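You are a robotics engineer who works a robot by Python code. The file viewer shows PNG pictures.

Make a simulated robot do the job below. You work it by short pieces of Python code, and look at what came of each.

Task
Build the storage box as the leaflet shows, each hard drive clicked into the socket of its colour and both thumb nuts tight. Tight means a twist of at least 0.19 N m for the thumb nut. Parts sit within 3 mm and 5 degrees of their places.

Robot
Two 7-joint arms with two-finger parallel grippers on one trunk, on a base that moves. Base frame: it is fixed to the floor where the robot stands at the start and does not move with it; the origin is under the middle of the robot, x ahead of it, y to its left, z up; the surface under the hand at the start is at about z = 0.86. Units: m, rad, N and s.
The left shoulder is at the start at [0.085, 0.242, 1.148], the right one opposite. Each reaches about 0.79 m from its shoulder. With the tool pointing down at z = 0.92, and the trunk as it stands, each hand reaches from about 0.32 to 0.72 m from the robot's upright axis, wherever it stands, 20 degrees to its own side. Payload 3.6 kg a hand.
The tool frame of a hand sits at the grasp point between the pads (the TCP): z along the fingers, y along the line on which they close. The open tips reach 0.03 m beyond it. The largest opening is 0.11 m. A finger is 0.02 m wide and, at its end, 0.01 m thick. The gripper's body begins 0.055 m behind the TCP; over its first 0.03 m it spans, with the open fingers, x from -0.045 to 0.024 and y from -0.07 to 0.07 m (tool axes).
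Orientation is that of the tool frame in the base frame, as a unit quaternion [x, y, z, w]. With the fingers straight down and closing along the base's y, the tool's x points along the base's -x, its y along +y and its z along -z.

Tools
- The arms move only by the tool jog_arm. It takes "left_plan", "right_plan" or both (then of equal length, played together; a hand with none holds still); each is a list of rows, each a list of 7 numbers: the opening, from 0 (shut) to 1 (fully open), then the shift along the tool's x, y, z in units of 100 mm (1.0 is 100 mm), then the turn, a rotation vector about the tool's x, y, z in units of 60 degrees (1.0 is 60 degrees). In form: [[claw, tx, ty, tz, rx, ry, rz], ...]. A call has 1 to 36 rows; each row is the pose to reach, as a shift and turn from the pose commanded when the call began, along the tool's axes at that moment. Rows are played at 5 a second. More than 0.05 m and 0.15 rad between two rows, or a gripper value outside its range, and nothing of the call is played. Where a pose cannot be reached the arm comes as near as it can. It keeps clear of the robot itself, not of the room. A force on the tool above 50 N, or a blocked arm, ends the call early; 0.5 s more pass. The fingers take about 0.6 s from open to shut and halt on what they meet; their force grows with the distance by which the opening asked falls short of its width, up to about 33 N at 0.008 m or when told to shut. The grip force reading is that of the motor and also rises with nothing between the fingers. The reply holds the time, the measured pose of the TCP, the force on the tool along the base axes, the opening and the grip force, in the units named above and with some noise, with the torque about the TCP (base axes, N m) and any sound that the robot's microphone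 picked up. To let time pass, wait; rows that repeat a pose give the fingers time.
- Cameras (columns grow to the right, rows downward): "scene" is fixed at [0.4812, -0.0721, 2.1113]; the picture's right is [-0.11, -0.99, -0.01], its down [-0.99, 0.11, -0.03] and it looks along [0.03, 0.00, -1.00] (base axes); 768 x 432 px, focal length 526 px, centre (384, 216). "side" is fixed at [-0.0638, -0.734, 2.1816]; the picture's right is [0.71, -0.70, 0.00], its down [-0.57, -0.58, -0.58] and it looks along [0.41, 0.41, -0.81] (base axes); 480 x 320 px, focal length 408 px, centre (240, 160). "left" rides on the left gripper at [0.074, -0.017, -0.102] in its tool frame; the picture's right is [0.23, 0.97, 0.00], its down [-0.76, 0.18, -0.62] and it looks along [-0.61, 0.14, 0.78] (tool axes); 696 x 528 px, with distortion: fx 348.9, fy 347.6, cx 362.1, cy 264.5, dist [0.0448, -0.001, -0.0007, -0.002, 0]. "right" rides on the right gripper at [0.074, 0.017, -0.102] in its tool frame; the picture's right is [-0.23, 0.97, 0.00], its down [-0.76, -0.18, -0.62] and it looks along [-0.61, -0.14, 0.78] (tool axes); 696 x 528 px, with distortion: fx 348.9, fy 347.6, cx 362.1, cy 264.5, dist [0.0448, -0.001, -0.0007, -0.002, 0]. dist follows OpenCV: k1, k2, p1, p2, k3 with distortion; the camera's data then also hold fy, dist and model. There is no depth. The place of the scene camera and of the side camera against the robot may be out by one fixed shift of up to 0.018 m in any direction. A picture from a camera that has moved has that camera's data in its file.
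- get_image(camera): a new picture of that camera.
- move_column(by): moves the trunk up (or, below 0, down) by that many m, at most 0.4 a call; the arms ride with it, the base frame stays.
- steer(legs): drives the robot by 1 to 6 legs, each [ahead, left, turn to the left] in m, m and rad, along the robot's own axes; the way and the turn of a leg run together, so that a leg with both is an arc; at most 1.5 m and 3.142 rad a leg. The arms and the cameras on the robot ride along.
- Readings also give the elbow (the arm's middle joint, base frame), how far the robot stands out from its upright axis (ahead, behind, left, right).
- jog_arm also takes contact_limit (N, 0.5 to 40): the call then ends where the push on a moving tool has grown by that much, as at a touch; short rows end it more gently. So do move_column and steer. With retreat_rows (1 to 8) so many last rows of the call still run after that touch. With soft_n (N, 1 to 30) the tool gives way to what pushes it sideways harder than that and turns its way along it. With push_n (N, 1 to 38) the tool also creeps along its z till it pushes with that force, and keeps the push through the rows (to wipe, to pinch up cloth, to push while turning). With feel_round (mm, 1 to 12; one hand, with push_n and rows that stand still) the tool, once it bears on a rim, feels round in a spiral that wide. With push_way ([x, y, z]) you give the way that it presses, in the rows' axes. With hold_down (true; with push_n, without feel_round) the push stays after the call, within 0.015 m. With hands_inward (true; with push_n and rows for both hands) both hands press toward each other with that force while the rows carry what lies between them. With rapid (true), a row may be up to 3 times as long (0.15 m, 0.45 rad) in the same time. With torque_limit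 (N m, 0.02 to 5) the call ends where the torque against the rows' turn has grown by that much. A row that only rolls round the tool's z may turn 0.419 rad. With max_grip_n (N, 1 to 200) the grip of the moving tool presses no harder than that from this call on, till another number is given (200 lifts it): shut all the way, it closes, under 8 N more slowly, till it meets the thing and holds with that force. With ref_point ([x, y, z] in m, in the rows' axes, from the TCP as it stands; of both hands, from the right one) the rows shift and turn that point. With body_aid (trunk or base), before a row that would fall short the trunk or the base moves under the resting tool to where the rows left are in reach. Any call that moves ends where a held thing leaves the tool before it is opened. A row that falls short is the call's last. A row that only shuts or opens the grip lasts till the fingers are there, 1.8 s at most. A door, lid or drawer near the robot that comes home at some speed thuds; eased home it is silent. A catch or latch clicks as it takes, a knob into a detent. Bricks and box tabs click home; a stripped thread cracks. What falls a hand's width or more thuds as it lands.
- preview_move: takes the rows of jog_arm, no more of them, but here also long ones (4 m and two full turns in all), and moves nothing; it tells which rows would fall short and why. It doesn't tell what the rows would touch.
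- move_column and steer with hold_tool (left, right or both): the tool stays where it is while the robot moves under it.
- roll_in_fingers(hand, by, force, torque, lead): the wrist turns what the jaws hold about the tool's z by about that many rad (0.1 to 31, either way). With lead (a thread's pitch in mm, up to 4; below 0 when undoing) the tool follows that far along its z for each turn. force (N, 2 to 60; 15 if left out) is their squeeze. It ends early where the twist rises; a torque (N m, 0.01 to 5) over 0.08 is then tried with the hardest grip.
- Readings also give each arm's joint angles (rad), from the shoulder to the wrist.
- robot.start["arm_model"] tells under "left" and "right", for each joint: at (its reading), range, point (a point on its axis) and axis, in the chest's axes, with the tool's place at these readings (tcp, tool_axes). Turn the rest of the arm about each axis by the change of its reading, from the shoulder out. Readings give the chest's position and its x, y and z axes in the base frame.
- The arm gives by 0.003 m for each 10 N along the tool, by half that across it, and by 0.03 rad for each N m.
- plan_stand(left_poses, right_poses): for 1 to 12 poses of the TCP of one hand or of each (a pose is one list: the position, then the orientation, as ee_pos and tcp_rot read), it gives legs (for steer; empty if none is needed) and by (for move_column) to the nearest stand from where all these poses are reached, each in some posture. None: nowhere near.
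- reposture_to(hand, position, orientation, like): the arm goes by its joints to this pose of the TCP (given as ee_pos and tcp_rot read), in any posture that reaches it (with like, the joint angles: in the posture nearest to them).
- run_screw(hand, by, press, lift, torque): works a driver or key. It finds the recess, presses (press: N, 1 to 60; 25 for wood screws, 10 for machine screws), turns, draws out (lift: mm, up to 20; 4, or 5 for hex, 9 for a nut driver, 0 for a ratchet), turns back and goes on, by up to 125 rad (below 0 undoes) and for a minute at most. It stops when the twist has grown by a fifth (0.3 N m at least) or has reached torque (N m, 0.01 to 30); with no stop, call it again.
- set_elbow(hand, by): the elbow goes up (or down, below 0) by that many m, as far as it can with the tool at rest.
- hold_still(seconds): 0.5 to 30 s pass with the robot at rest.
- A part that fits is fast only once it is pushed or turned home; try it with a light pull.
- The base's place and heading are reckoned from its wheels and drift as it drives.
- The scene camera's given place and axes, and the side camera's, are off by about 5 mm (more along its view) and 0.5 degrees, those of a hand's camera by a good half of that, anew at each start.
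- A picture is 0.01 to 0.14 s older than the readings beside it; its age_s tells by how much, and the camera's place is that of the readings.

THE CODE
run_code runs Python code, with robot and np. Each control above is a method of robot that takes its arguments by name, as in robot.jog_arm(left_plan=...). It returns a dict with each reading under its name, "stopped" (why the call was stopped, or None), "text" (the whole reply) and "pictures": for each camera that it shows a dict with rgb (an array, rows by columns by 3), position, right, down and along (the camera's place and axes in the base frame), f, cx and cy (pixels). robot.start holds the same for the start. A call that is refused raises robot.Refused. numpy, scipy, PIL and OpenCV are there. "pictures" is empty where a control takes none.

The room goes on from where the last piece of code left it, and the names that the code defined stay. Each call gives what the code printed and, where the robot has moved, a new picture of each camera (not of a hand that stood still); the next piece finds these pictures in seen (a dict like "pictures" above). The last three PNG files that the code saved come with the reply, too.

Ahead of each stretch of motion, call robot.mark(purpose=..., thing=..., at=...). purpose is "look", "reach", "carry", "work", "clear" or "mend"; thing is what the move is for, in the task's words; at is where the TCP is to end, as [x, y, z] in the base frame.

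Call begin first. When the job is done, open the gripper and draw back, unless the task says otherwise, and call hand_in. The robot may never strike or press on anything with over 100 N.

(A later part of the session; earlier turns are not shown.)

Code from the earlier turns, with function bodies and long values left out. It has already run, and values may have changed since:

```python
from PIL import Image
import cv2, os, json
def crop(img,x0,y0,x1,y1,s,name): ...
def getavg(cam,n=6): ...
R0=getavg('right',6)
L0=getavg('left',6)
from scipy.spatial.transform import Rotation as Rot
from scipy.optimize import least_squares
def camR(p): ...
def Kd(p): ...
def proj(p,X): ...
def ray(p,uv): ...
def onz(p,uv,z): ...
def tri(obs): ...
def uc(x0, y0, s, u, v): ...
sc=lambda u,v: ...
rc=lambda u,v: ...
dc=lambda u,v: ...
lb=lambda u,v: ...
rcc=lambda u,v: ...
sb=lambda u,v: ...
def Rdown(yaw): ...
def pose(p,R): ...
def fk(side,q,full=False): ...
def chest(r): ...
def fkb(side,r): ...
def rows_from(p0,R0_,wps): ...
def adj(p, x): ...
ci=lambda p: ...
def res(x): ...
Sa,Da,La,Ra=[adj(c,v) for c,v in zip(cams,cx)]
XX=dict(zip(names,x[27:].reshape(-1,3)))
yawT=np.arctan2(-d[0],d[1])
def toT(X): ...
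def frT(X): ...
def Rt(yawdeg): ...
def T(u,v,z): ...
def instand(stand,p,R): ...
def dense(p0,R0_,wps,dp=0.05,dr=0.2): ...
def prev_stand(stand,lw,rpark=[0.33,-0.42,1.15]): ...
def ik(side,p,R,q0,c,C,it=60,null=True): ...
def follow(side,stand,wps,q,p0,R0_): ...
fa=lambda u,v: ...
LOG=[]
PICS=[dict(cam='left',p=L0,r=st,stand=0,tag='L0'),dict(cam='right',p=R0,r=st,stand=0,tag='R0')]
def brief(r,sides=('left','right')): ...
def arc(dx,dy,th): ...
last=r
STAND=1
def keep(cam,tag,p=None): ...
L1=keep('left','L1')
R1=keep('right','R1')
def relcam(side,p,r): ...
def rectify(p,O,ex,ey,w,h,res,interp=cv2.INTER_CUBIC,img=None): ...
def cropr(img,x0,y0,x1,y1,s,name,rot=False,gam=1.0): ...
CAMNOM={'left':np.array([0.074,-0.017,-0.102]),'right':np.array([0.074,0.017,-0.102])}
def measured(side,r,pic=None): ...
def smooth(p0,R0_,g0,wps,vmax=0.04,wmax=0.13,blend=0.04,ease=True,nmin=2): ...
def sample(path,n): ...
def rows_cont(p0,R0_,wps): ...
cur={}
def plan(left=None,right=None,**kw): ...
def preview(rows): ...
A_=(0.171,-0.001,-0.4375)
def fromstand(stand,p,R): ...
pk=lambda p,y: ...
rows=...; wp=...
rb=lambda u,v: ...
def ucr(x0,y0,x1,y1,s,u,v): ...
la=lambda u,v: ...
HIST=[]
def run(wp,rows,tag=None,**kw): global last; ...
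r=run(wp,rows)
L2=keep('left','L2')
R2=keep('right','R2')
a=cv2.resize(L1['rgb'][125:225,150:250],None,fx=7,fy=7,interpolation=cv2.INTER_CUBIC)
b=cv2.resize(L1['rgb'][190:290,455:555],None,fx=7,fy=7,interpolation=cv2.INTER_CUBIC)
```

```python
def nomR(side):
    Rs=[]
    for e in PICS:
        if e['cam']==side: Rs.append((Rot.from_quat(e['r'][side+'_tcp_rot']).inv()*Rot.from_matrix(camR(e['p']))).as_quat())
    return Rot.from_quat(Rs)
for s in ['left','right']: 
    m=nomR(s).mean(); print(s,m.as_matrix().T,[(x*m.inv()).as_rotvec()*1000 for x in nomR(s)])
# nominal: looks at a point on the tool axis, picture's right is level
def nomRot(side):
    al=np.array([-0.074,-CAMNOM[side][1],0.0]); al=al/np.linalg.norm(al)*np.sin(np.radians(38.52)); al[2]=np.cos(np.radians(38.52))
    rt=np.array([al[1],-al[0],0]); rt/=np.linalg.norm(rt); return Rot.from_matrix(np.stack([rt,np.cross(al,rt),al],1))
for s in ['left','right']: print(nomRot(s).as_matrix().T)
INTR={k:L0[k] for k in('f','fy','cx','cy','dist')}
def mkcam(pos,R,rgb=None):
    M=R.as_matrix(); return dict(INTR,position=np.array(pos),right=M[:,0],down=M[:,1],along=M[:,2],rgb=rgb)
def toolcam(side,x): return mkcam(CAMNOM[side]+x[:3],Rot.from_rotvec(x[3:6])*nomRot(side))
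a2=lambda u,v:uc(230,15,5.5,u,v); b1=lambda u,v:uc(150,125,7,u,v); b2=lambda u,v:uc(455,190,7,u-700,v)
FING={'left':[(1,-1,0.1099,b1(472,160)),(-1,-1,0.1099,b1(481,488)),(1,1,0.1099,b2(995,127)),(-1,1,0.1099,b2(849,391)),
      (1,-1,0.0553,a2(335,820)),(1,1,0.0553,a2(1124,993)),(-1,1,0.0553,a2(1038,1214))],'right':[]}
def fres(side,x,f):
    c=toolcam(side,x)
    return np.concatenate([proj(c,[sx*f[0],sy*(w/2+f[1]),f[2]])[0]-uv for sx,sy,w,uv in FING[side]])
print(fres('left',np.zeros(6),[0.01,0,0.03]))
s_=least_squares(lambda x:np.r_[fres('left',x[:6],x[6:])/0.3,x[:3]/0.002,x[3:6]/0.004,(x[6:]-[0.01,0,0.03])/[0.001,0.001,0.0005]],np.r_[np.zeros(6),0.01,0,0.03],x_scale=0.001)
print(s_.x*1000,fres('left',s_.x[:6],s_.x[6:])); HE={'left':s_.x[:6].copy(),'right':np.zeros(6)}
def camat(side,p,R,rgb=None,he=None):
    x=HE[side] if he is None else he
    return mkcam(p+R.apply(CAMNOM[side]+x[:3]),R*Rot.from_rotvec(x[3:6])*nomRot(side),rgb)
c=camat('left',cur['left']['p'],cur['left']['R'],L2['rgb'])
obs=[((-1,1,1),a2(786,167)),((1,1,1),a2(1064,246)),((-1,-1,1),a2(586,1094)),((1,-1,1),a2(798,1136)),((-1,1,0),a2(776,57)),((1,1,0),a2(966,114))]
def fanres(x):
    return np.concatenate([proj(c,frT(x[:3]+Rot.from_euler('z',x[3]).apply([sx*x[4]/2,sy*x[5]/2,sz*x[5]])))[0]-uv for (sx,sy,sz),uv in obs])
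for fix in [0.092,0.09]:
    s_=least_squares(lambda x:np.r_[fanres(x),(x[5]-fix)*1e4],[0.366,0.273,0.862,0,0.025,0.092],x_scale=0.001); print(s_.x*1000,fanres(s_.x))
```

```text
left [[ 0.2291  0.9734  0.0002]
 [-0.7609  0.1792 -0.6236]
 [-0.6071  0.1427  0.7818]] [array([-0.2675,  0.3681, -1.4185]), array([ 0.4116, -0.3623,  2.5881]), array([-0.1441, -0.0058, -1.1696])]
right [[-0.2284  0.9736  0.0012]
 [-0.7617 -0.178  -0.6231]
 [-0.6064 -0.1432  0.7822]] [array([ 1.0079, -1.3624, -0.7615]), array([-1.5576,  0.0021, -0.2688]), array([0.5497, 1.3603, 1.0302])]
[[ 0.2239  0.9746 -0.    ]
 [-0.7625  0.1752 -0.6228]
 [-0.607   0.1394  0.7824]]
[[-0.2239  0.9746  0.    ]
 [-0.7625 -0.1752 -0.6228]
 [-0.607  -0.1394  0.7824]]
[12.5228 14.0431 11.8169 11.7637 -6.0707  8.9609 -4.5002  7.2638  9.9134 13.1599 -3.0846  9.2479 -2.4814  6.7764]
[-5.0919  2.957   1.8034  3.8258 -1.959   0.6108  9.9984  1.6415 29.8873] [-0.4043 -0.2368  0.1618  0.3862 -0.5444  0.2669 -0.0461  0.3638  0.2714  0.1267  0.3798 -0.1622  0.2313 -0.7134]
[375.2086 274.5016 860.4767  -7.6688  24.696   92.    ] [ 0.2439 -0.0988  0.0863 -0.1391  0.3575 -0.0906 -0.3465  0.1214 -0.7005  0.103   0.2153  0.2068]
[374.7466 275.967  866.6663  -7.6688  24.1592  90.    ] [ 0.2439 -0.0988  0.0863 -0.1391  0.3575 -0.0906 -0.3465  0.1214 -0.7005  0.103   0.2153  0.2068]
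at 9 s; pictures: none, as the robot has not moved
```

```python
def snap(side,tag):
    p=robot.get_image(camera=side)['pictures'][side]
    PICS.append(dict(cam=side,p=p,r=last,stand=STAND,tag=tag,cmd=cur[side]['p'].copy(),Rc=cur[side]['R']))
    return p
PICS[-2].update(cmd=cur['left']['p'].copy(),Rc=cur['left']['R']); PICS[-1].update(cmd=cur['right']['p'].copy(),Rc=cur['right']['R'])
wp,rows=plan(left=[(0.45,T(375,274.5,1000),Rt(-90.4)),(0.36,T(375,274.5,960),Rt(-90.4))],vmax=0.025,blend=0.02)
print(len(rows['left_plan']))
r=run(wp,rows); print(r['left_elbow'])
L3=snap('left','L3')
cropr(L3['rgb'],230,15,480,340,4,'a.png',False,0.75)
```

```text
6
left meas-cmd [-0.8  0.9 -0.9] fk-cmd [-0.2 -0.2  1. ] rot [-1.5  2.3  0.1]
t 11.4 stopped: None
  left T [374.1 275.3 959.1] F [0.5, -0.2, 0.5] M [-0.02, -0.01, 0.0] w 0.0399 gf 0.1 q [ 1.61  0.73 -1.29  0.96  2.07 -2.05 -0.35]
  >> ["left joints allow a turn about the tool's z of: [2.793, -3.491]"]
[0.6578, 0.2475, 1.1274]
at 11 s; pictures: scene, left, side, a.png
```

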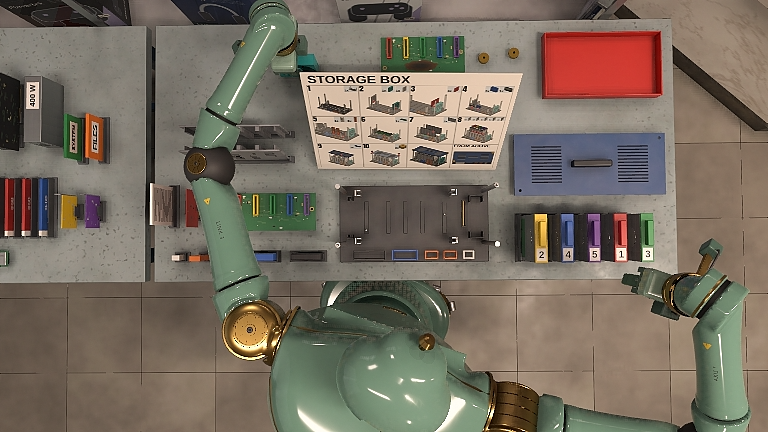

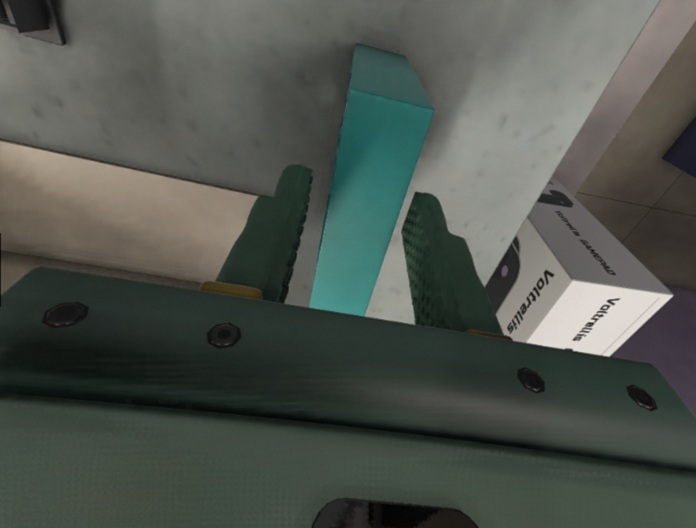

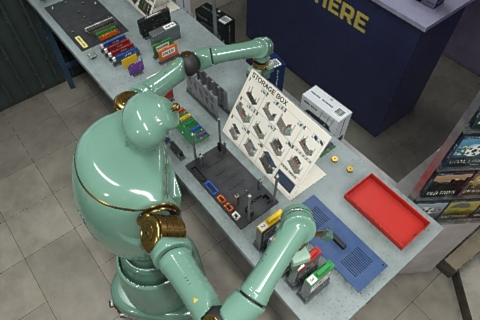

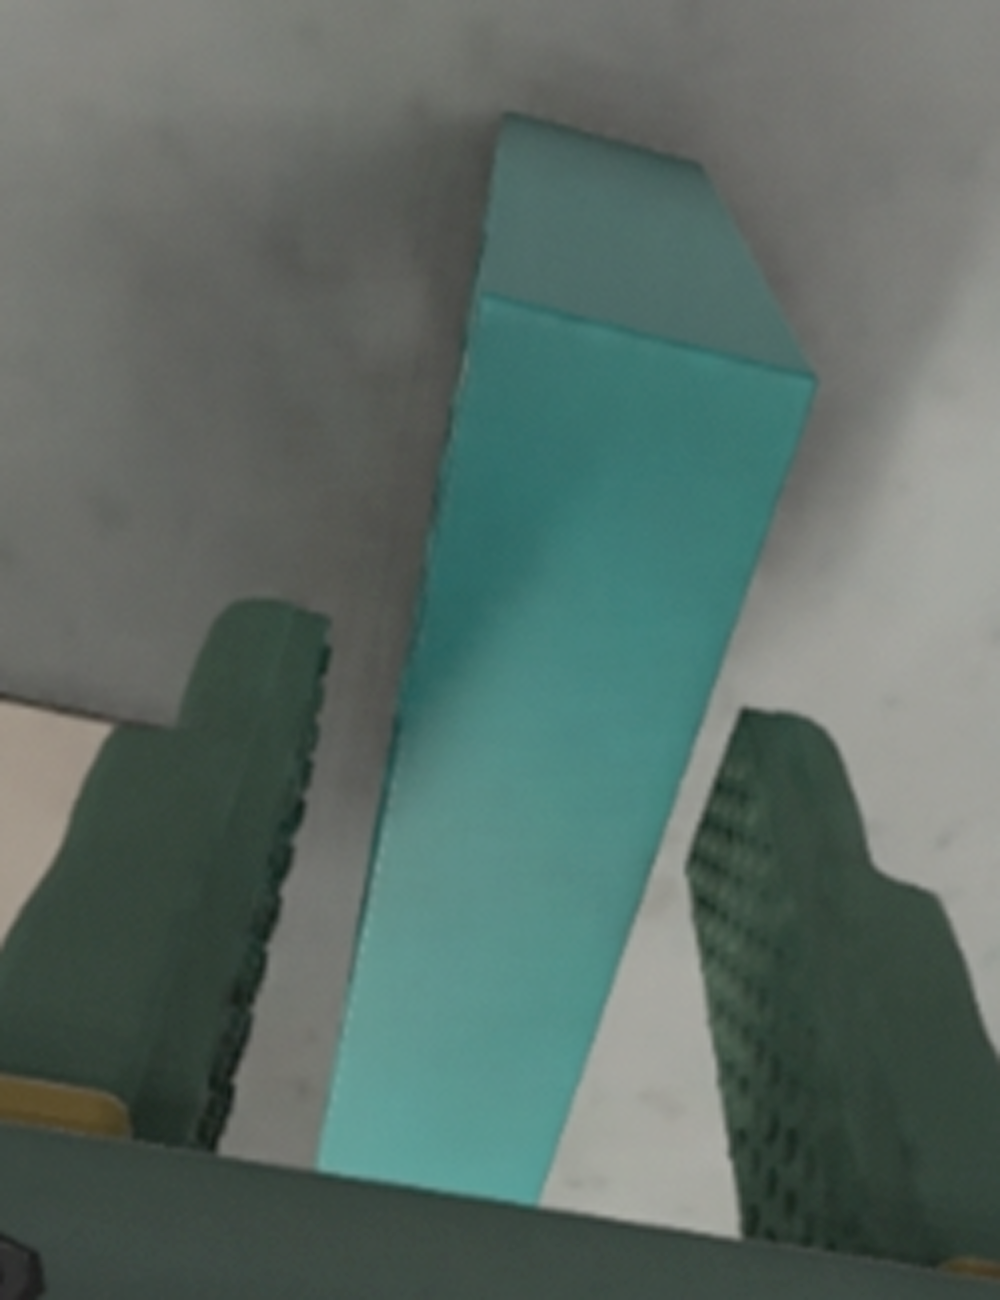

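```python
a3=lambda u,v:uc(230,15,4,u,v)
FING['left']+=[(1,-1,0.0398,a3(330,618)),(1,1,0.0398,a3(743,706)),(-1,1,0.0398,a3(685,873))]
obs3=[((-1,1,1),a3(484,292)),((1,1,1),a3(817,378)),((-1,1,0),a3(505,112)),((1,1,0),a3(700,164))]
def fres(side,x,f):
    c=toolcam(side,x)
    return np.concatenate([proj(c,[f[3]+sx*f[0],sy*(w/2+f[1]),f[2]])[0]-uv for sx,sy,w,uv in FING[side]])
def linedist(c,A,B,uv):
    pp=proj(c,[A+(B-A)*t for t in np.linspace(0,1,30)]); i=np.argmin(np.linalg.norm(pp-uv,axis=1)); i=min(i,28)
    d=pp[i+1]-pp[i]; d/=np.linalg.norm(d); e=uv-pp[i]; return d[0]*e[1]-d[1]*e[0]
e2,e3=[[e for e in PICS if e['tag']==t][0] for t in('L2','L3')]
def f(x):
    he=x[:6]; fg=x[6:10]; b=x[10:16]; dp=x[16:22]
    c2=camat('left',e2['cmd'],e2['Rc'],he=he); c3=camat('left',e3['cmd']+dp[:3],Rot.from_rotvec(dp[3:])*e3['Rc'],he=he)
    P=lambda s:frT(b[:3]+Rot.from_euler('z',b[3]).apply([s[0]*b[4]/2,s[1]*b[5]/2,s[2]*b[5]]))
    r=[proj(c2,P(s))[0]-uv for s,uv in obs]+[proj(c3,P(s))[0]-uv for s,uv in obs3]+[[linedist(c3,P((-1,1,1)),P((-1,-1,1)),a3(317,1168)),linedist(c3,P((1,1,1)),P((1,-1,1)),a3(538,1205))]]
    return np.r_[np.concatenate(r)/0.3,fres('left',he,fg)/0.3,he[:3]/0.002,he[3:]/0.004,(fg-[0.01,0,0.03,0])/[0.001,0.002,0.001,0.001],dp[:3]/0.0004,dp[3:]/0.001]
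s_=least_squares(f,np.r_[HE['left'],0.01,0.0016,0.03,0,0.375,0.2745,0.861,-0.007,0.025,0.092,np.zeros(6)],x_scale=0.001)
print(s_.cost,s_.x[:6]*1000,s_.x[6:10]*1000,s_.x[10:16]*1000,s_.x[16:]*1000); print(np.round(s_.fun[:42]*0.3,1))
print(np.sqrt(np.diag(np.linalg.inv(s_.jac.T@s_.jac)))*1000)
```

```text
44.920528248193634 [-4.382   3.0694  2.5064  4.1058 -2.6532  0.4167] [ 9.9855  1.1945 29.3753  1.1128] [375.2632 275.0713 859.8552  -7.1028  24.6125  92.0009] [ 0.3856 -0.0378  0.0357  0.2152 -0.7855 -0.1374]
[ 0.3 -0.  -0.  -0.1  0.4 -0.1 -0.4  0.1 -0.6  0.   0.2  0.1 -0.2  0.2  0.1 -0.2 -0.  -0.3  0.4  0.3  0.2 -0.3 -0.5 -0.1  0.1  0.8 -0.4  0.5 -0.   0.8  0.8
  0.4 -0.  -0.1 -0.2 -0.4 -0.5 -0.6  0.4  0.   0.4 -1.3]
[0.9114 0.2006 0.9324 1.0846 1.0554 1.0765 0.0508 0.1018 0.8968 0.8954 0.2363 1.131  2.7828 1.5077 0.3228 0.8648 0.1375 0.1646 0.3985 0.8658 0.8781 0.896 ]
at 11 s; pictures: none, as the robot has not moved
```

```python
HE['left']=s_.x[:6].copy(); FG=s_.x[6:10].copy()
def grip(side,g,n=1,**kw):
    wp={side:[(g,cur[side]['p'],cur[side]['R'])]*n}
    return run(wp,{side+'_plan':[[g,0,0,0,0,0,0]]*n},**kw)
r=grip('left',0.0)
L4=snap('left','L4')
if 0.02<r['left_width']<0.027:
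    robot.mark(purpose='carry',thing='fan',at=[float(v) for v in T(15,-141,968)])
    wp,rows=plan(left=[(0,T(375,276,1010),Rt(-90.4)),(0,T(362,295,1130),Rt(-85))],vmax=0.035,blend=0.03)
    r=run(wp,rows); L5=snap('left','L5')
```

```text
left meas-cmd [-0.9  1.3 -0.6] fk-cmd [-0.3  0.3  1.1] rot [-0.5  3.9  0.1]
t 12.0 stopped: None
  left T [374.  275.7 959.4] F [-0.2, -0.5, -0.1] M [-0.02, -0.01, -0.02] w 0.0245 gf 33.1 q [ 1.61  0.73 -1.29  0.96  2.07 -2.06 -0.35]
  >> ["left joints allow a turn about the tool's z of: [2.793, -3.491]"]
left meas-cmd [0.3 0.6 0.9] fk-cmd [ 0.1 -0.3  2.2] rot [-4.3 -2.5 -4.7]
t 13.8 stopped: None
  left T [ 362.2  295.6 1130.9] F [0.2, -0.7, -0.6] M [0.01, 0.03, 0.02] w 0.0245 gf 32.5 q [ 1.99  0.71 -1.39  0.85  2.49 -2.52 -0.01]
  >> ["left joints allow a turn about the tool's z of: [3.142, -3.316]"]
at 14 s; pictures: scene, left, side
```

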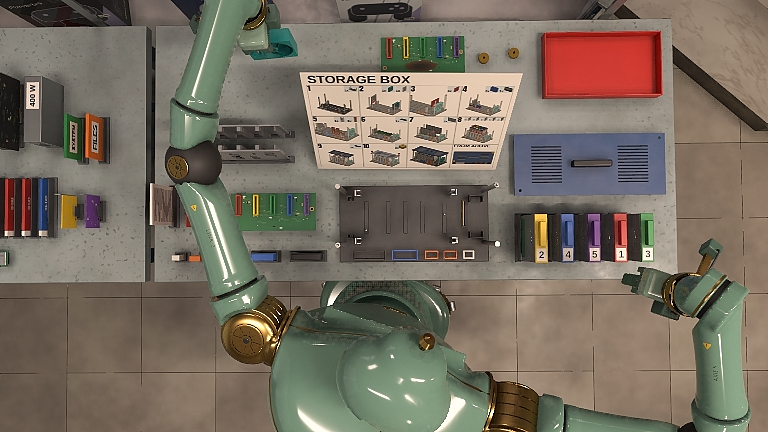

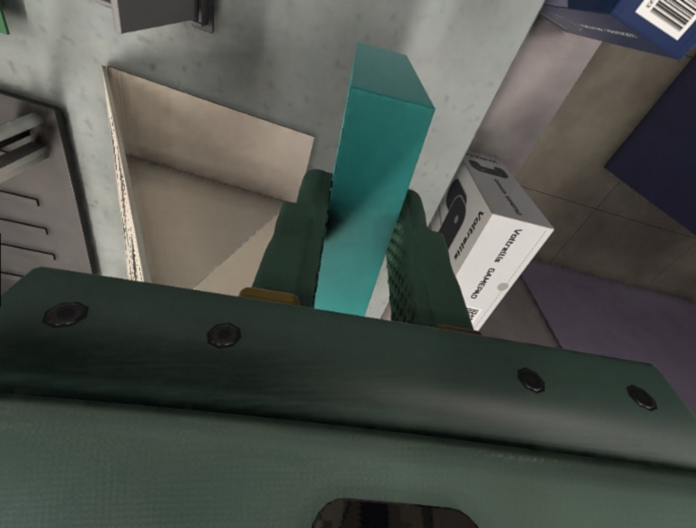

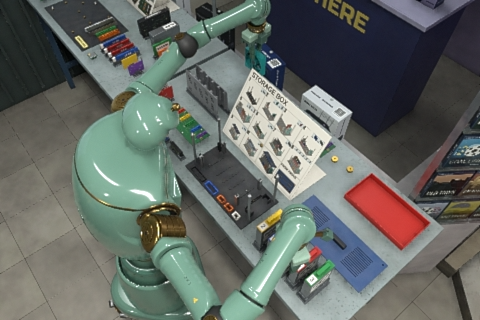

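```python
def leg_to(frm,to):
    d=Rot.from_euler('z',-frm[2]).apply([to[0]-frm[0],to[1]-frm[1],0]); return arc(d[0],d[1],to[2]-frm[2])
def along_leg(frm,leg,t):
    th=leg[2]*t; V=np.eye(2) if abs(th)<1e-9 else np.array([[np.sin(th),-(1-np.cos(th))],[1-np.cos(th),np.sin(th)]])/th
    d=V@(np.array(leg[:2])*t); d=Rot.from_euler('z',frm[2]).apply([d[0],d[1],0]); return (frm[0]+d[0],frm[1]+d[1],frm[2]+th)
W_=(0.082,-0.087,yawT)
leg=leg_to(A_,W_); print(leg)
for t in np.linspace(0,1,6):
    s=along_leg(A_,leg,t)
    print([np.round(toT(fromstand(s,*instand(A_,cur[k]['p'],cur[k]['R']))[0])*1000) for k in('left','right')])
def drive(leg,frm):
    global last,STAND
    r=robot.steer(legs=[leg]); LOG.append(r); last=r; STAND+=1
    for s in('left','right'):
        pic=robot.get_image(camera=s)['pictures'][s]
        p,R,pf=measured(s,r,pic); cur[s].update(p=p,R=R)
    brief(r); print(r['robot x, y, heading'],r['chest position'])
    return r
r=drive(leg,A_)
L6=snap('left','L6'); R6=snap('right','R6')
```

```text
[-0.06294216859864815, -0.10722123506868592, 0.3315788149328193]
[array([ 362.,  295., 1130.]), array([-109., -415., 1140.])]
[array([ 329.,  325., 1130.]), array([ -93., -415., 1140.])]
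[array([ 294.,  352., 1130.]), array([ -78., -414., 1140.])]
[array([ 258.,  377., 1130.]), array([ -63., -412., 1140.])]
[array([ 220.,  399., 1130.]), array([ -48., -409., 1140.])]
[array([ 181.,  419., 1130.]), array([ -33., -405., 1140.])]
t 15.7 stopped: None
  left T [ 179.7  420.  1130.2] F [-0.2, 0.8, -0.1] M [0.0, 0.0, 0.05] w 0.0245 gf 33.0 q [ 1.99  0.71 -1.39  0.85  2.49 -2.52 -0.02]
  right T [ -38.2 -403.4 1140.9] F [0.8, -0.9, -0.4] M [-0.02, 0.0, 0.0] w 0.0549 gf 0.0 q [ 2.65  1.34 -1.99  1.93 -2.21  2.5  -0.38]
[0.0819, -0.0856, -0.11] [0.1454, -0.0924, 1.1563]
at 16 s; pictures: scene, right, left, side
```

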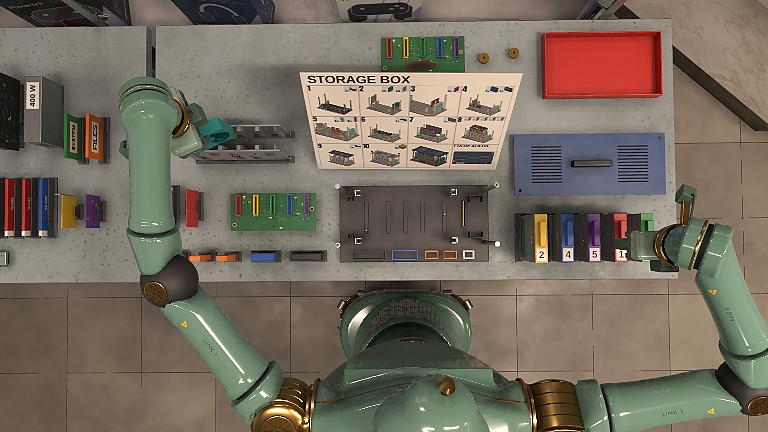

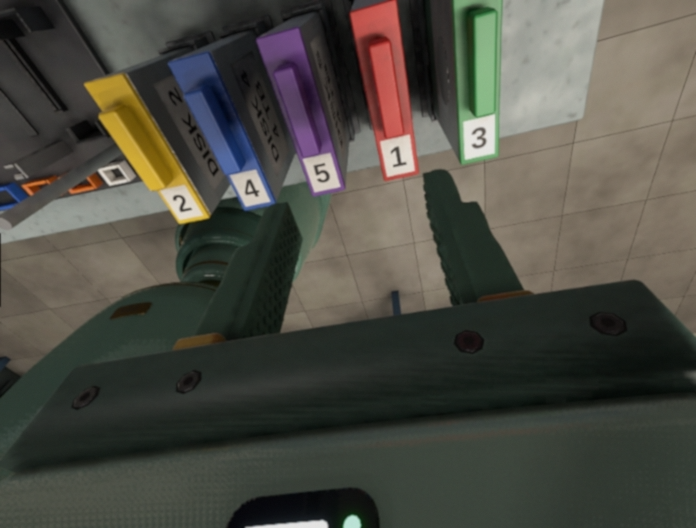

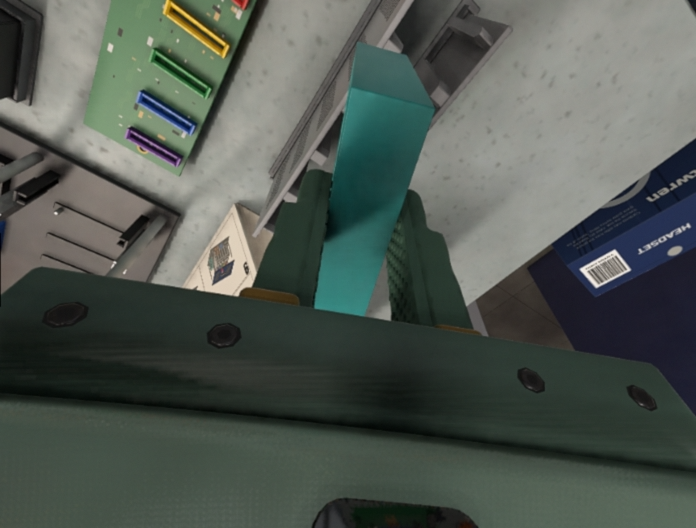

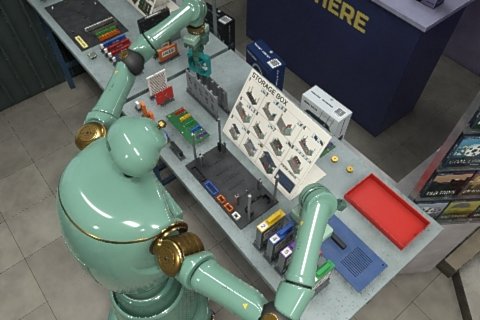

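```python
def ent(tag): return [e for e in PICS if e['tag']==tag][0]
def meas_e(e):
    side=e['cam']; r=e['r']; Rq=Rot.from_quat(r[side+'_tcp_rot']); pf,Af=fkb(side,r)
    Rc=Rot.from_matrix(camR(e['p']))*REP[side].inv()
    Rm=Rot.from_quat([Rq.as_quat(),Rc.as_quat()]).mean()
    return np.array(r[side+'_ee_pos']),e['p']['position']-Rm.apply(CAMNOM[side]),pf,Rq,Rc,Rot.from_matrix(Af)
REP={s:nomR(s).mean() for s in('left','right')}
for e in PICS:
    a,b,c,Rq,Rc,Rf=meas_e(e); Ri=Rq.inv()
    print(e['tag'],'cam-ee(tool)',np.round(Ri.apply(b-a)*1000,1),'fk-ee',np.round((c-a)*1000,1),'rc',np.round((Ri*Rc).as_rotvec()*1000,1),'rf',np.round((Ri*Rf).as_rotvec()*1000,1))
def pose_e(e):
    a,b,c,Rq,Rc,Rf=meas_e(e)
    return 0.6*a+0.4*b,Rot.from_quat([Rq.as_quat(),Rc.as_quat(),Rf.as_quat()]).mean()
def ortho(c,u0,u1,v0,v1,z,res,img=None):
    # picture: up = +u, left = +v
    Rz=Rot.from_euler('z',yawT); return rectify(c,T(u1,v1,z),Rz.apply([0,-1,0]),Rz.apply([-1,0,0]),(v1-v0)/1000,(u1-u0)/1000,res/1000,img=img)
ims=[]
for t in ['L0','L1','L6','R0']:
    e=ent(t); c=camat(e['cam'],*pose_e(e),e['p']['rgb']); ims.append(ortho(c,-140,400,0,640,860,0.9))
Image.fromarray(np.vstack([np.hstack(ims[:2]),np.hstack(ims[2:])])).save('a.png')
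```

```text
L0 cam-ee(tool) [ 0.6 -0.1  2.3] fk-ee [-0.4 -0.   0.6] rc [-0.3  0.3 -2.5] rf [-0.4 -1.6 -2.1]
R0 cam-ee(tool) [-0.3  0.1 -1.2] fk-ee [ 0.3 -0.1  0.7] rc [ 1.5 -1.1 -0.8] rf [ 2.  -0.4  0.6]
L1 cam-ee(tool) [ 1.6  0.1 -1.3] fk-ee [1.4 1.4 3. ] rc [ 0.4 -0.4  1.5] rf [ 0.2 -3.4  0.1]
R1 cam-ee(tool) [ 0.7 -0.6 -0.3] fk-ee [-0.3  0.9  2. ] rc [-1.   0.3 -0.4] rf [-0.4 -0.1  0.5]
L2 cam-ee(tool) [-0.3 -2.4 -1.2] fk-ee [-1.3  0.2  1.6] rc [-0.1 -0.1 -2.2] rf [-1.3  1.  -2.2]
R2 cam-ee(tool) [-1.3 -0.5 -2.1] fk-ee [0.  1.2 2.3] rc [1.1 1.6 0.9] rf [1.2 1.4 3.7]
L3 cam-ee(tool) [-1.8  0.8 -1. ] fk-ee [ 0.5 -1.1  1.9] rc [ 0.2 -0.7  0.6] rf [ 1.5 -0.6 -0.9]
L4 cam-ee(tool) [-1.8  0.7 -1. ] fk-ee [ 0.6 -1.   1.7] rc [-1.6 -0.6  0.1] rf [-0.8  1.4 -0.8]
L5 cam-ee(tool) [-1.  -0.9  0.1] fk-ee [-0.2 -0.8  1.3] rc [-0.4  0.6  2.5] rf [ 0.5 -2.8  1.4]
L6 cam-ee(tool) [-0.2 -1.  -0.5] fk-ee [-1.1 -1.6  0.8] rc [1.7 0.8 0. ] rf [0.5 0.8 1.3]
R6 cam-ee(tool) [0.1 2.6 0.1] fk-ee [-1.2 -1.7  0.2] rc [-1.5 -0.8  0.2] rf [ 0.5 -0.9 -0.1]
at 16 s; pictures: a.png
```

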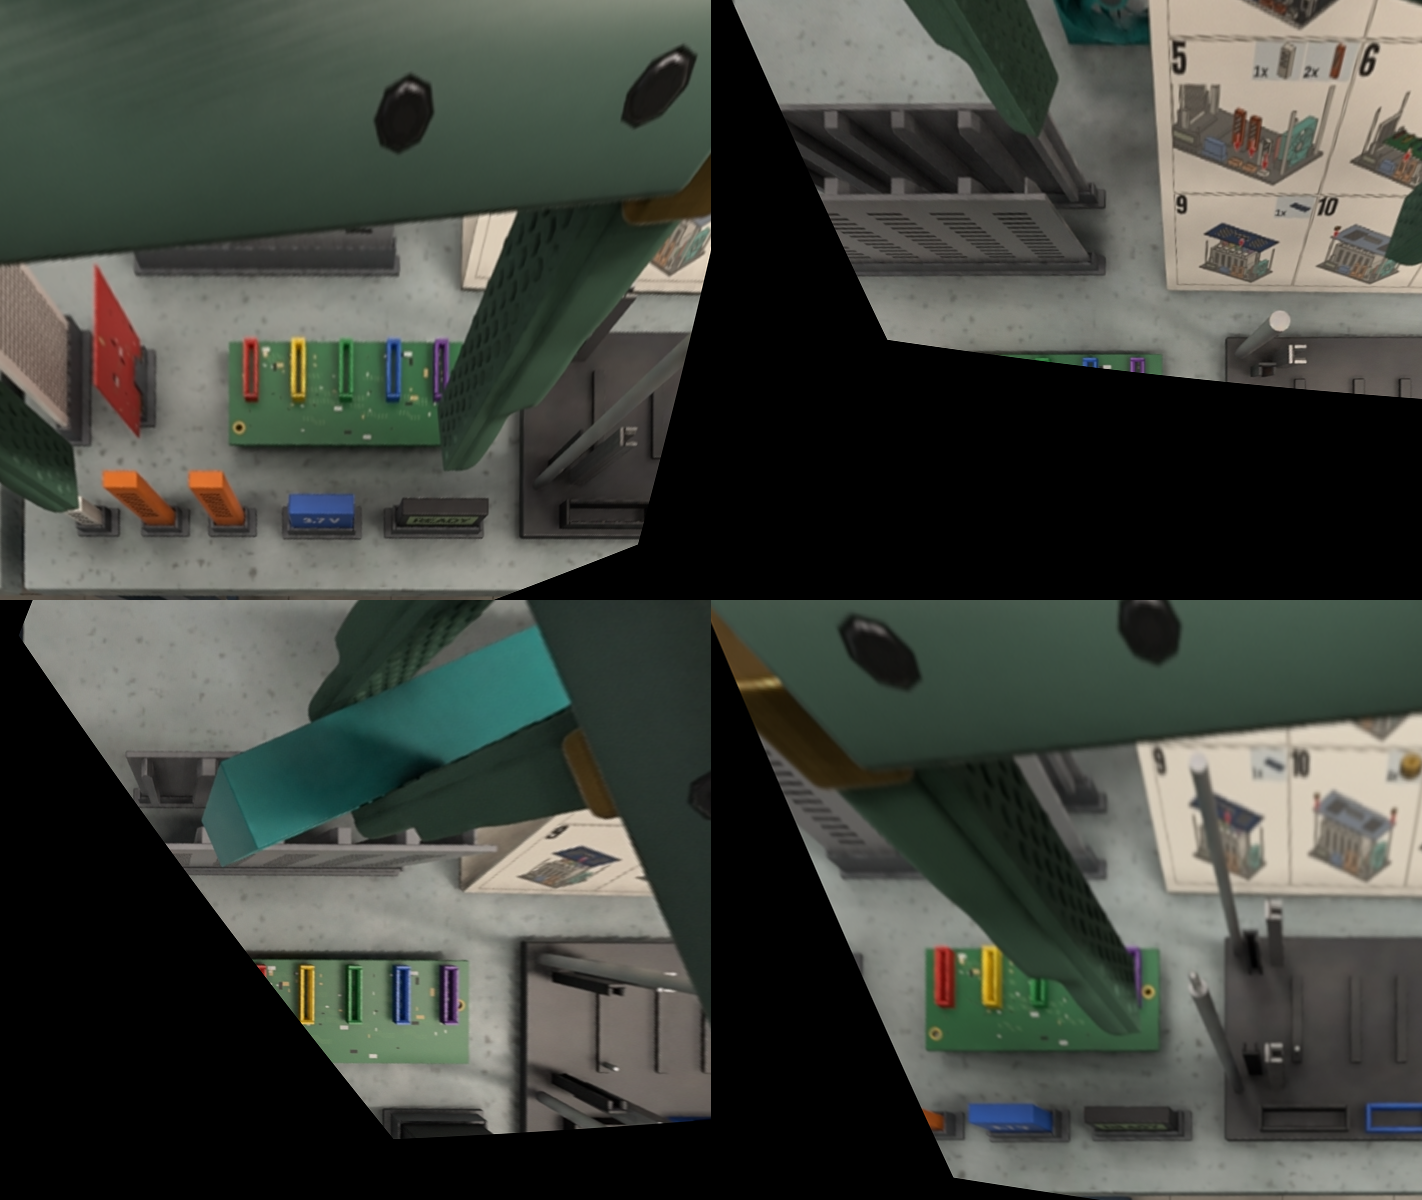

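```python
def resync(side,tag=None,wcmd=0.0):
    e=[e for e in PICS if e['cam']==side][-1]; p,R=pose_e(e)
    cur[side].update(p=wcmd*cur[side]['p']+(1-wcmd)*p,R=R)
resync('left'); resync('right')
wp,rows=plan(left=[(0,T(50,250,1168),Rt(-35)),(0,T(15,80,1165),Rt(-8)),(0,T(14,-135,1120),Rt(0)),(0,T(14,-139,1070),Rt(0))],blend=[0.08,0.06,0.03])
print(len(rows['left_plan'])); t=preview(rows); print(t)
if 'every row' in t:
    robot.mark(purpose='carry',thing='fan',at=[float(v) for v in T(15,-141,968)])
    r=run(wp,rows); L7=snap('left','L7')
    cropr(L7['rgb'],150,0,570,260,3.5,'a.png',False,0.7)
```

```text
19
every row is in reach
left meas-cmd [-0.9 -0.3  1.6] fk-cmd [-3.2 -1.4  2.7] rot [-1.4 -2.1  0.1]
t 20.0 stopped: None
  left T [  13.1 -139.4 1071.6] F [-0.6, 0.9, -0.3] M [0.05, -0.01, -0.02] w 0.0245 gf 33.1 q [ 2.1  -0.26 -1.64  1.15  2.56 -1.9   2.01]
  >> ["left joints allow a turn about the tool's z of: [5.585, -1.222]"]
at 20 s; pictures: scene, left, side, a.png
```

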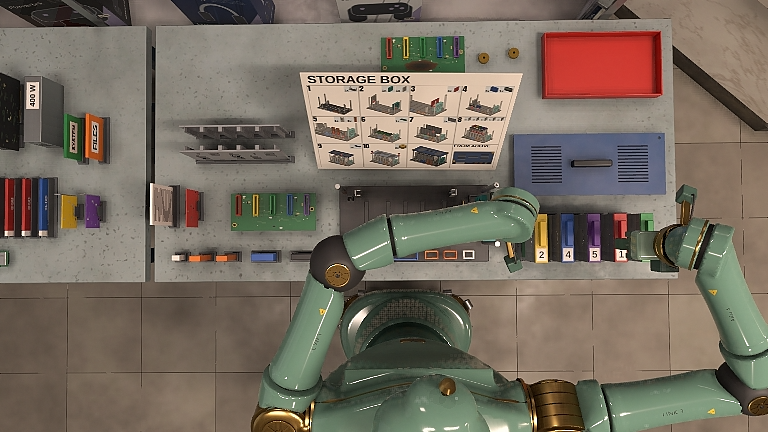

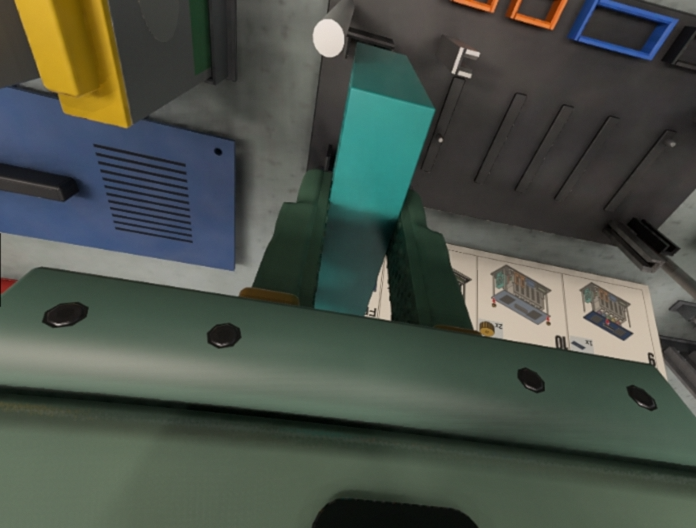

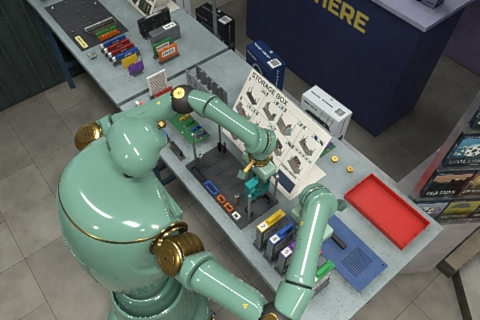

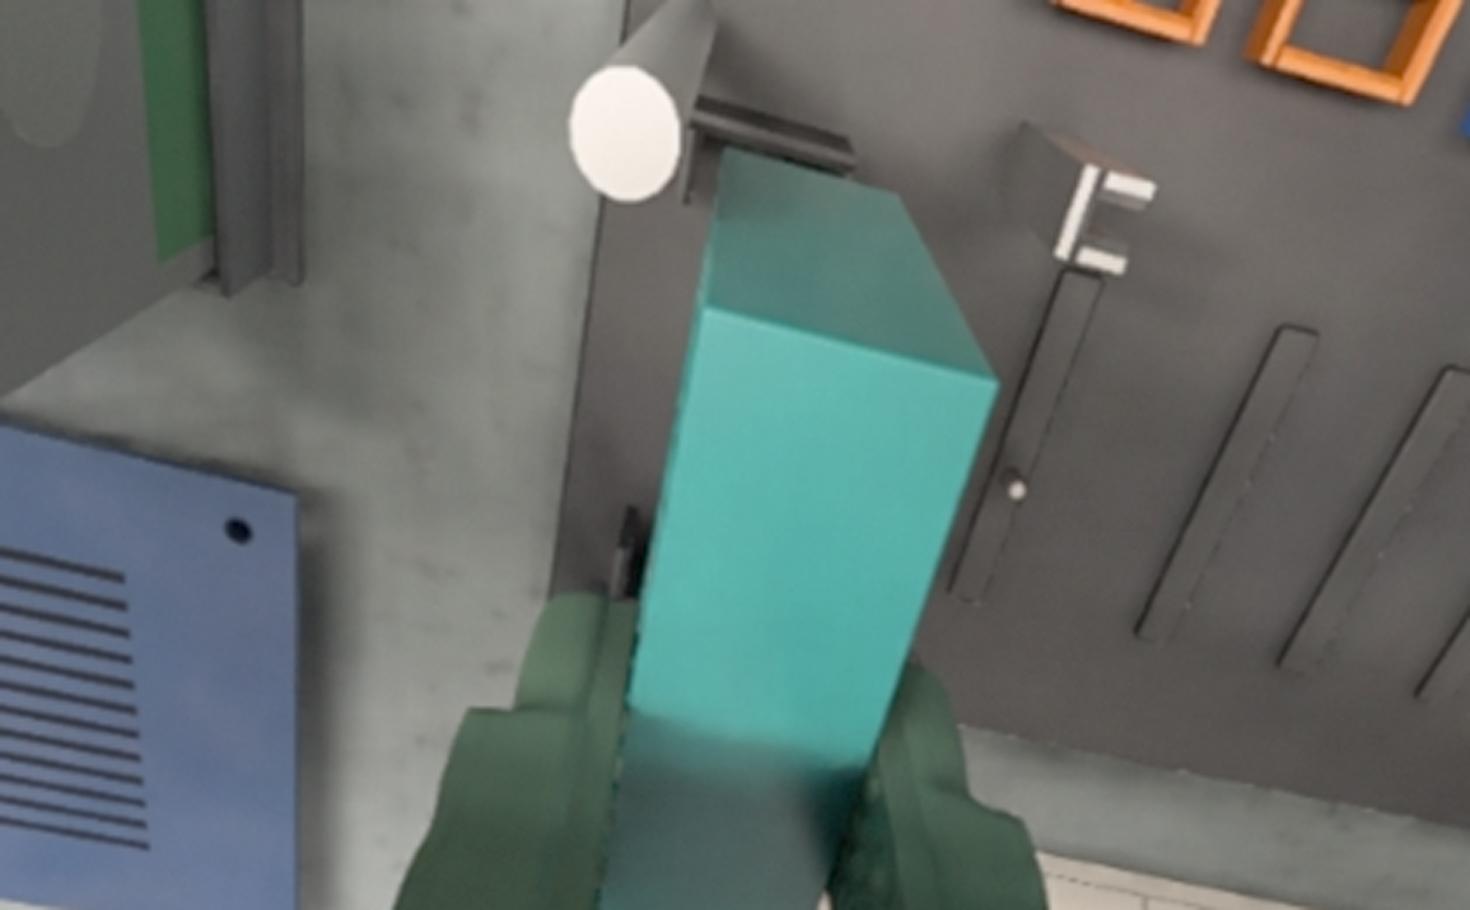

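```python
cropr(L7['rgb'],420,0,696,300,4.5,'a.png',False,0.6)
cropr(L6['rgb'],0,0,280,290,4.5,'b.png',False,0.7)
cropr(L1['rgb'],200,0,560,120,4.2,'c.png',False,0.6)
```

```text
at 20 s; pictures: a.png, b.png, c.png
```

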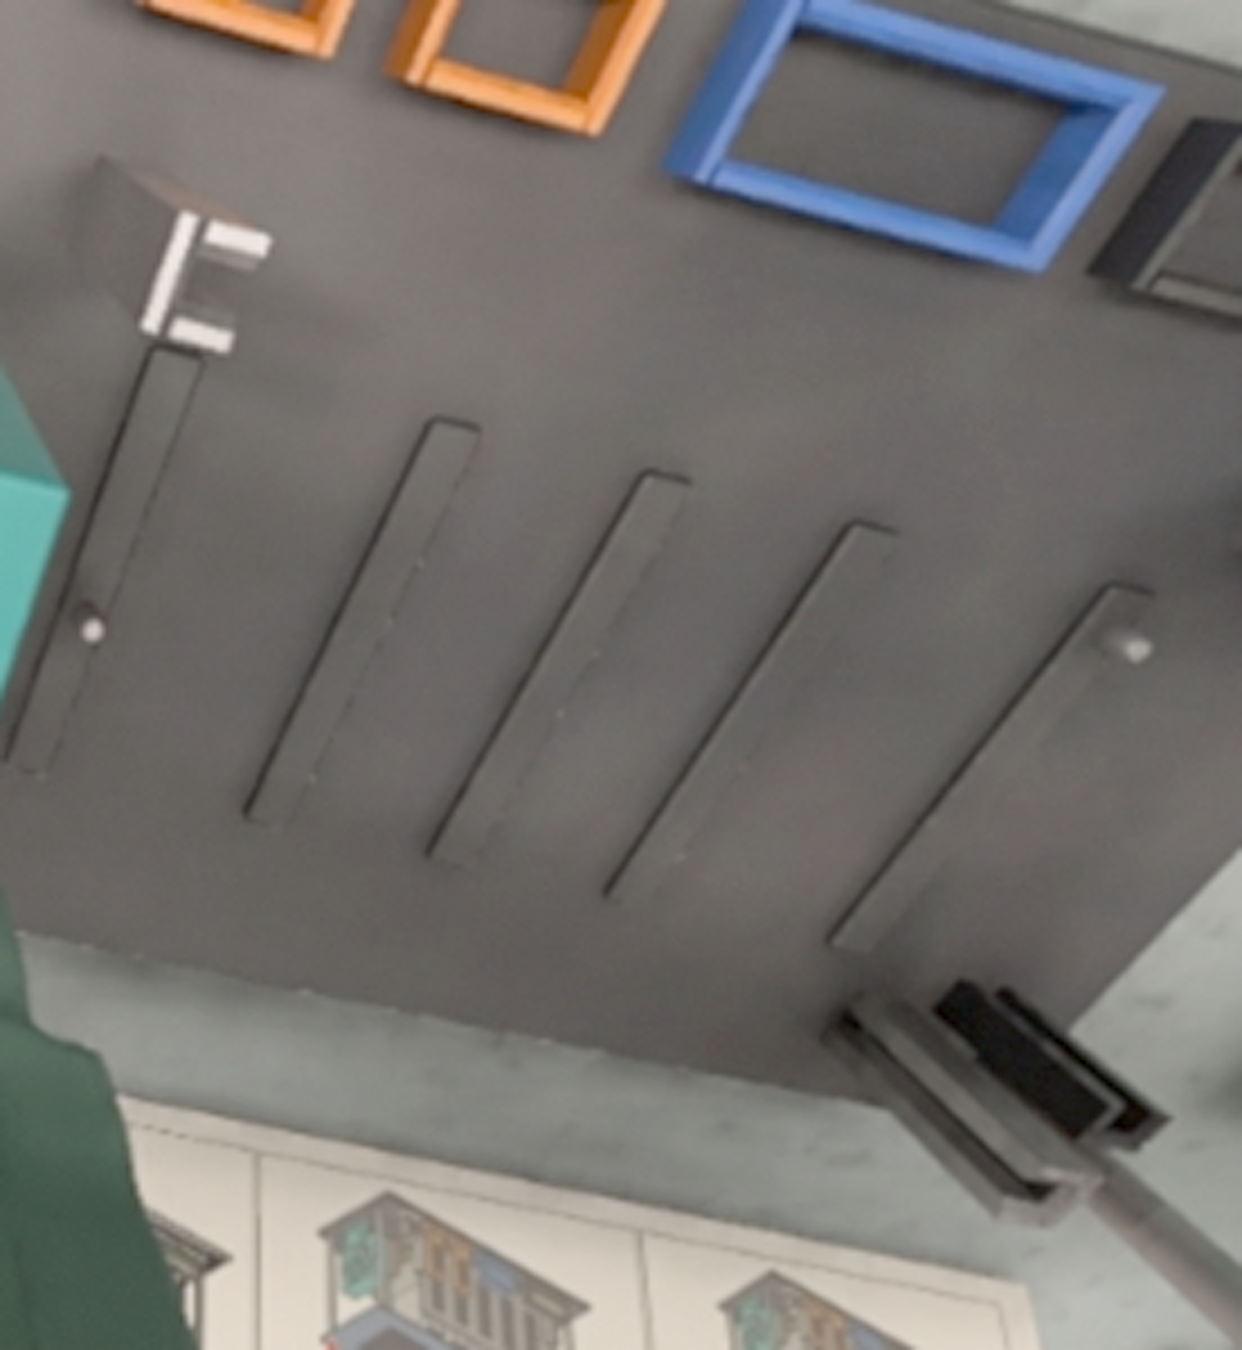

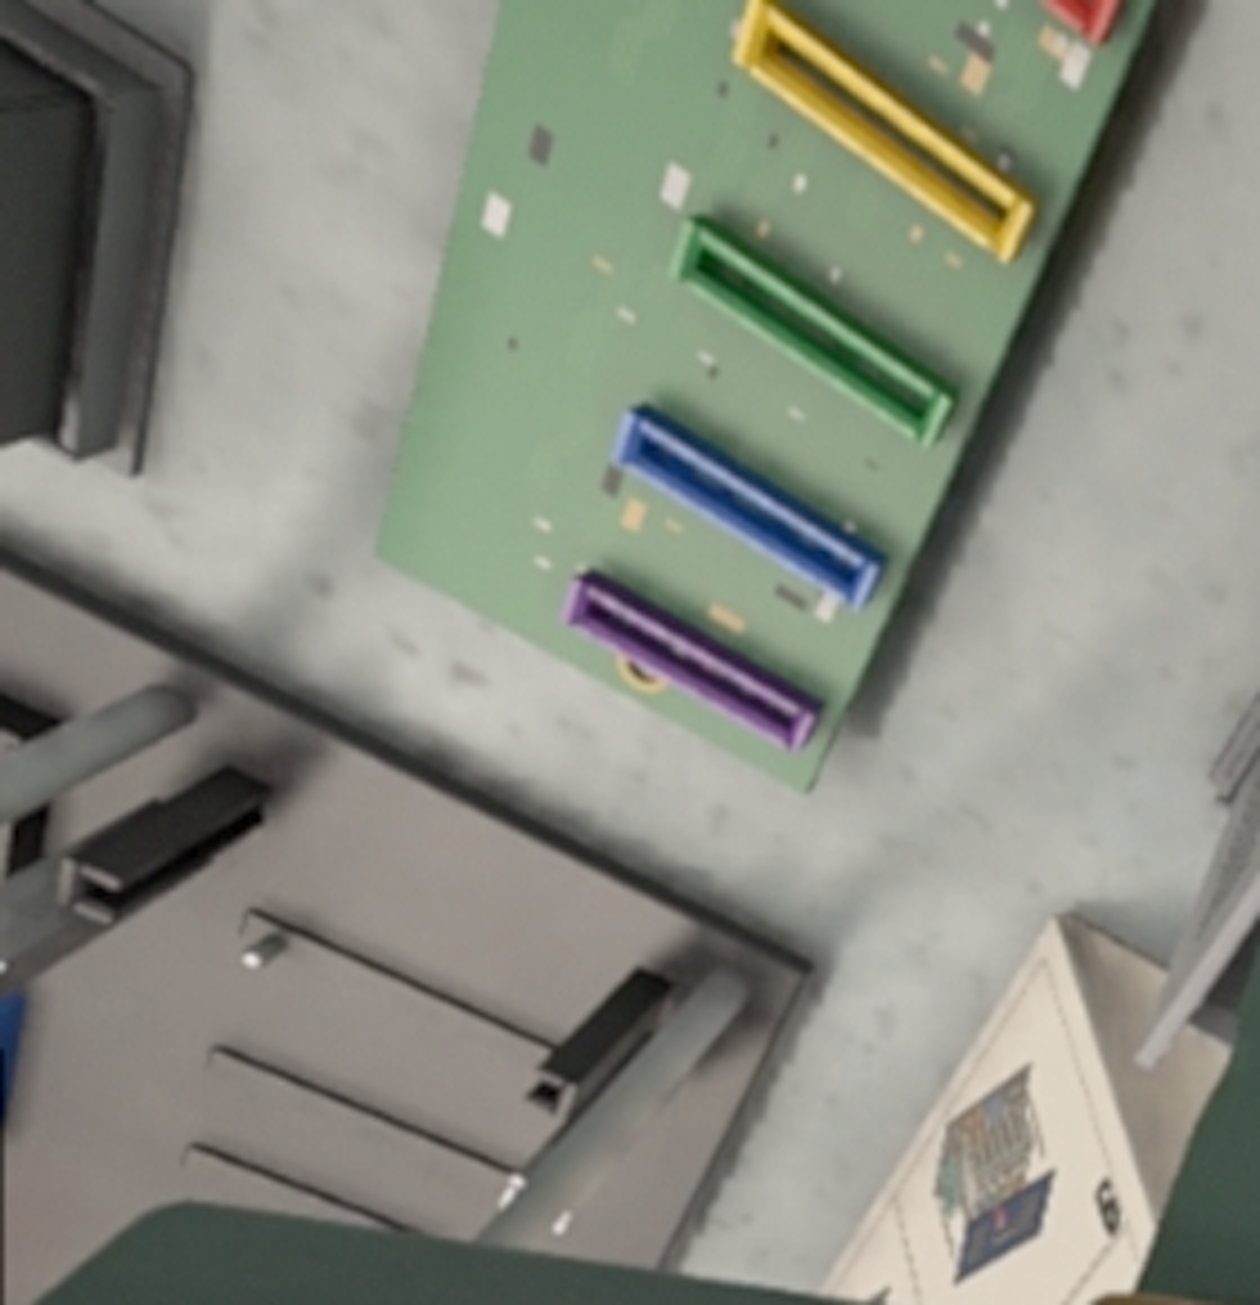

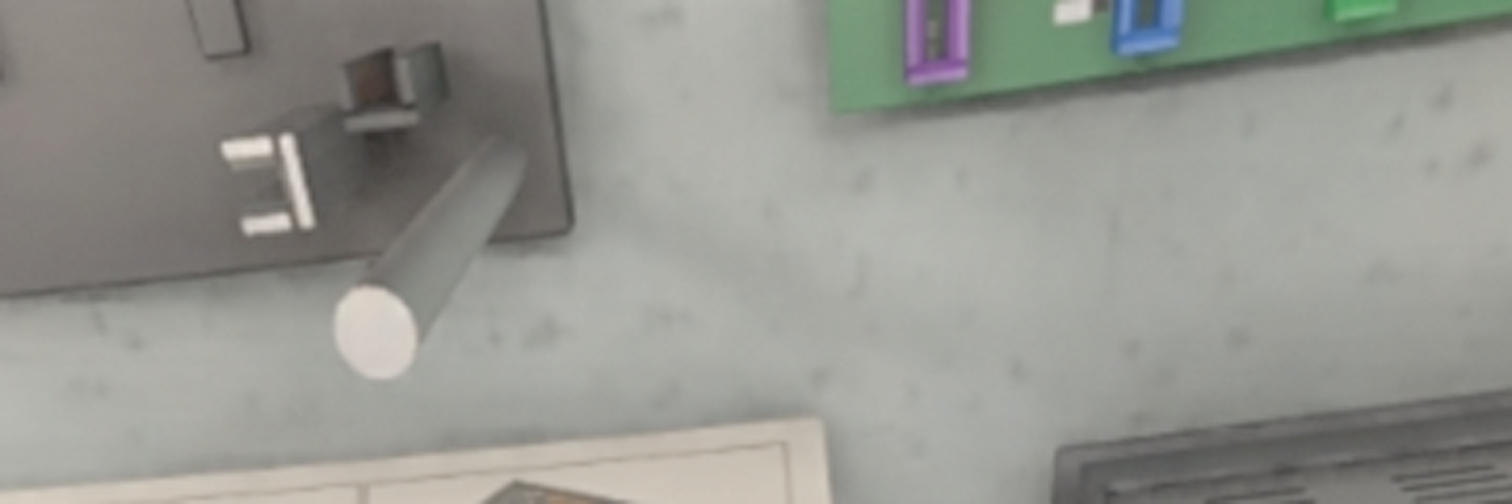

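```python
cropr(R6['rgb'],0,0,330,250,4.5,'a.png',False,0.6)
cropr(R0['rgb'],120,70,300,280,6.5,'b.png',False,0.55)
cropr(R0['rgb'],290,70,480,310,5.5,'c.png',False,0.55)
```

```text
at 20 s; pictures: a.png, b.png, c.png
```

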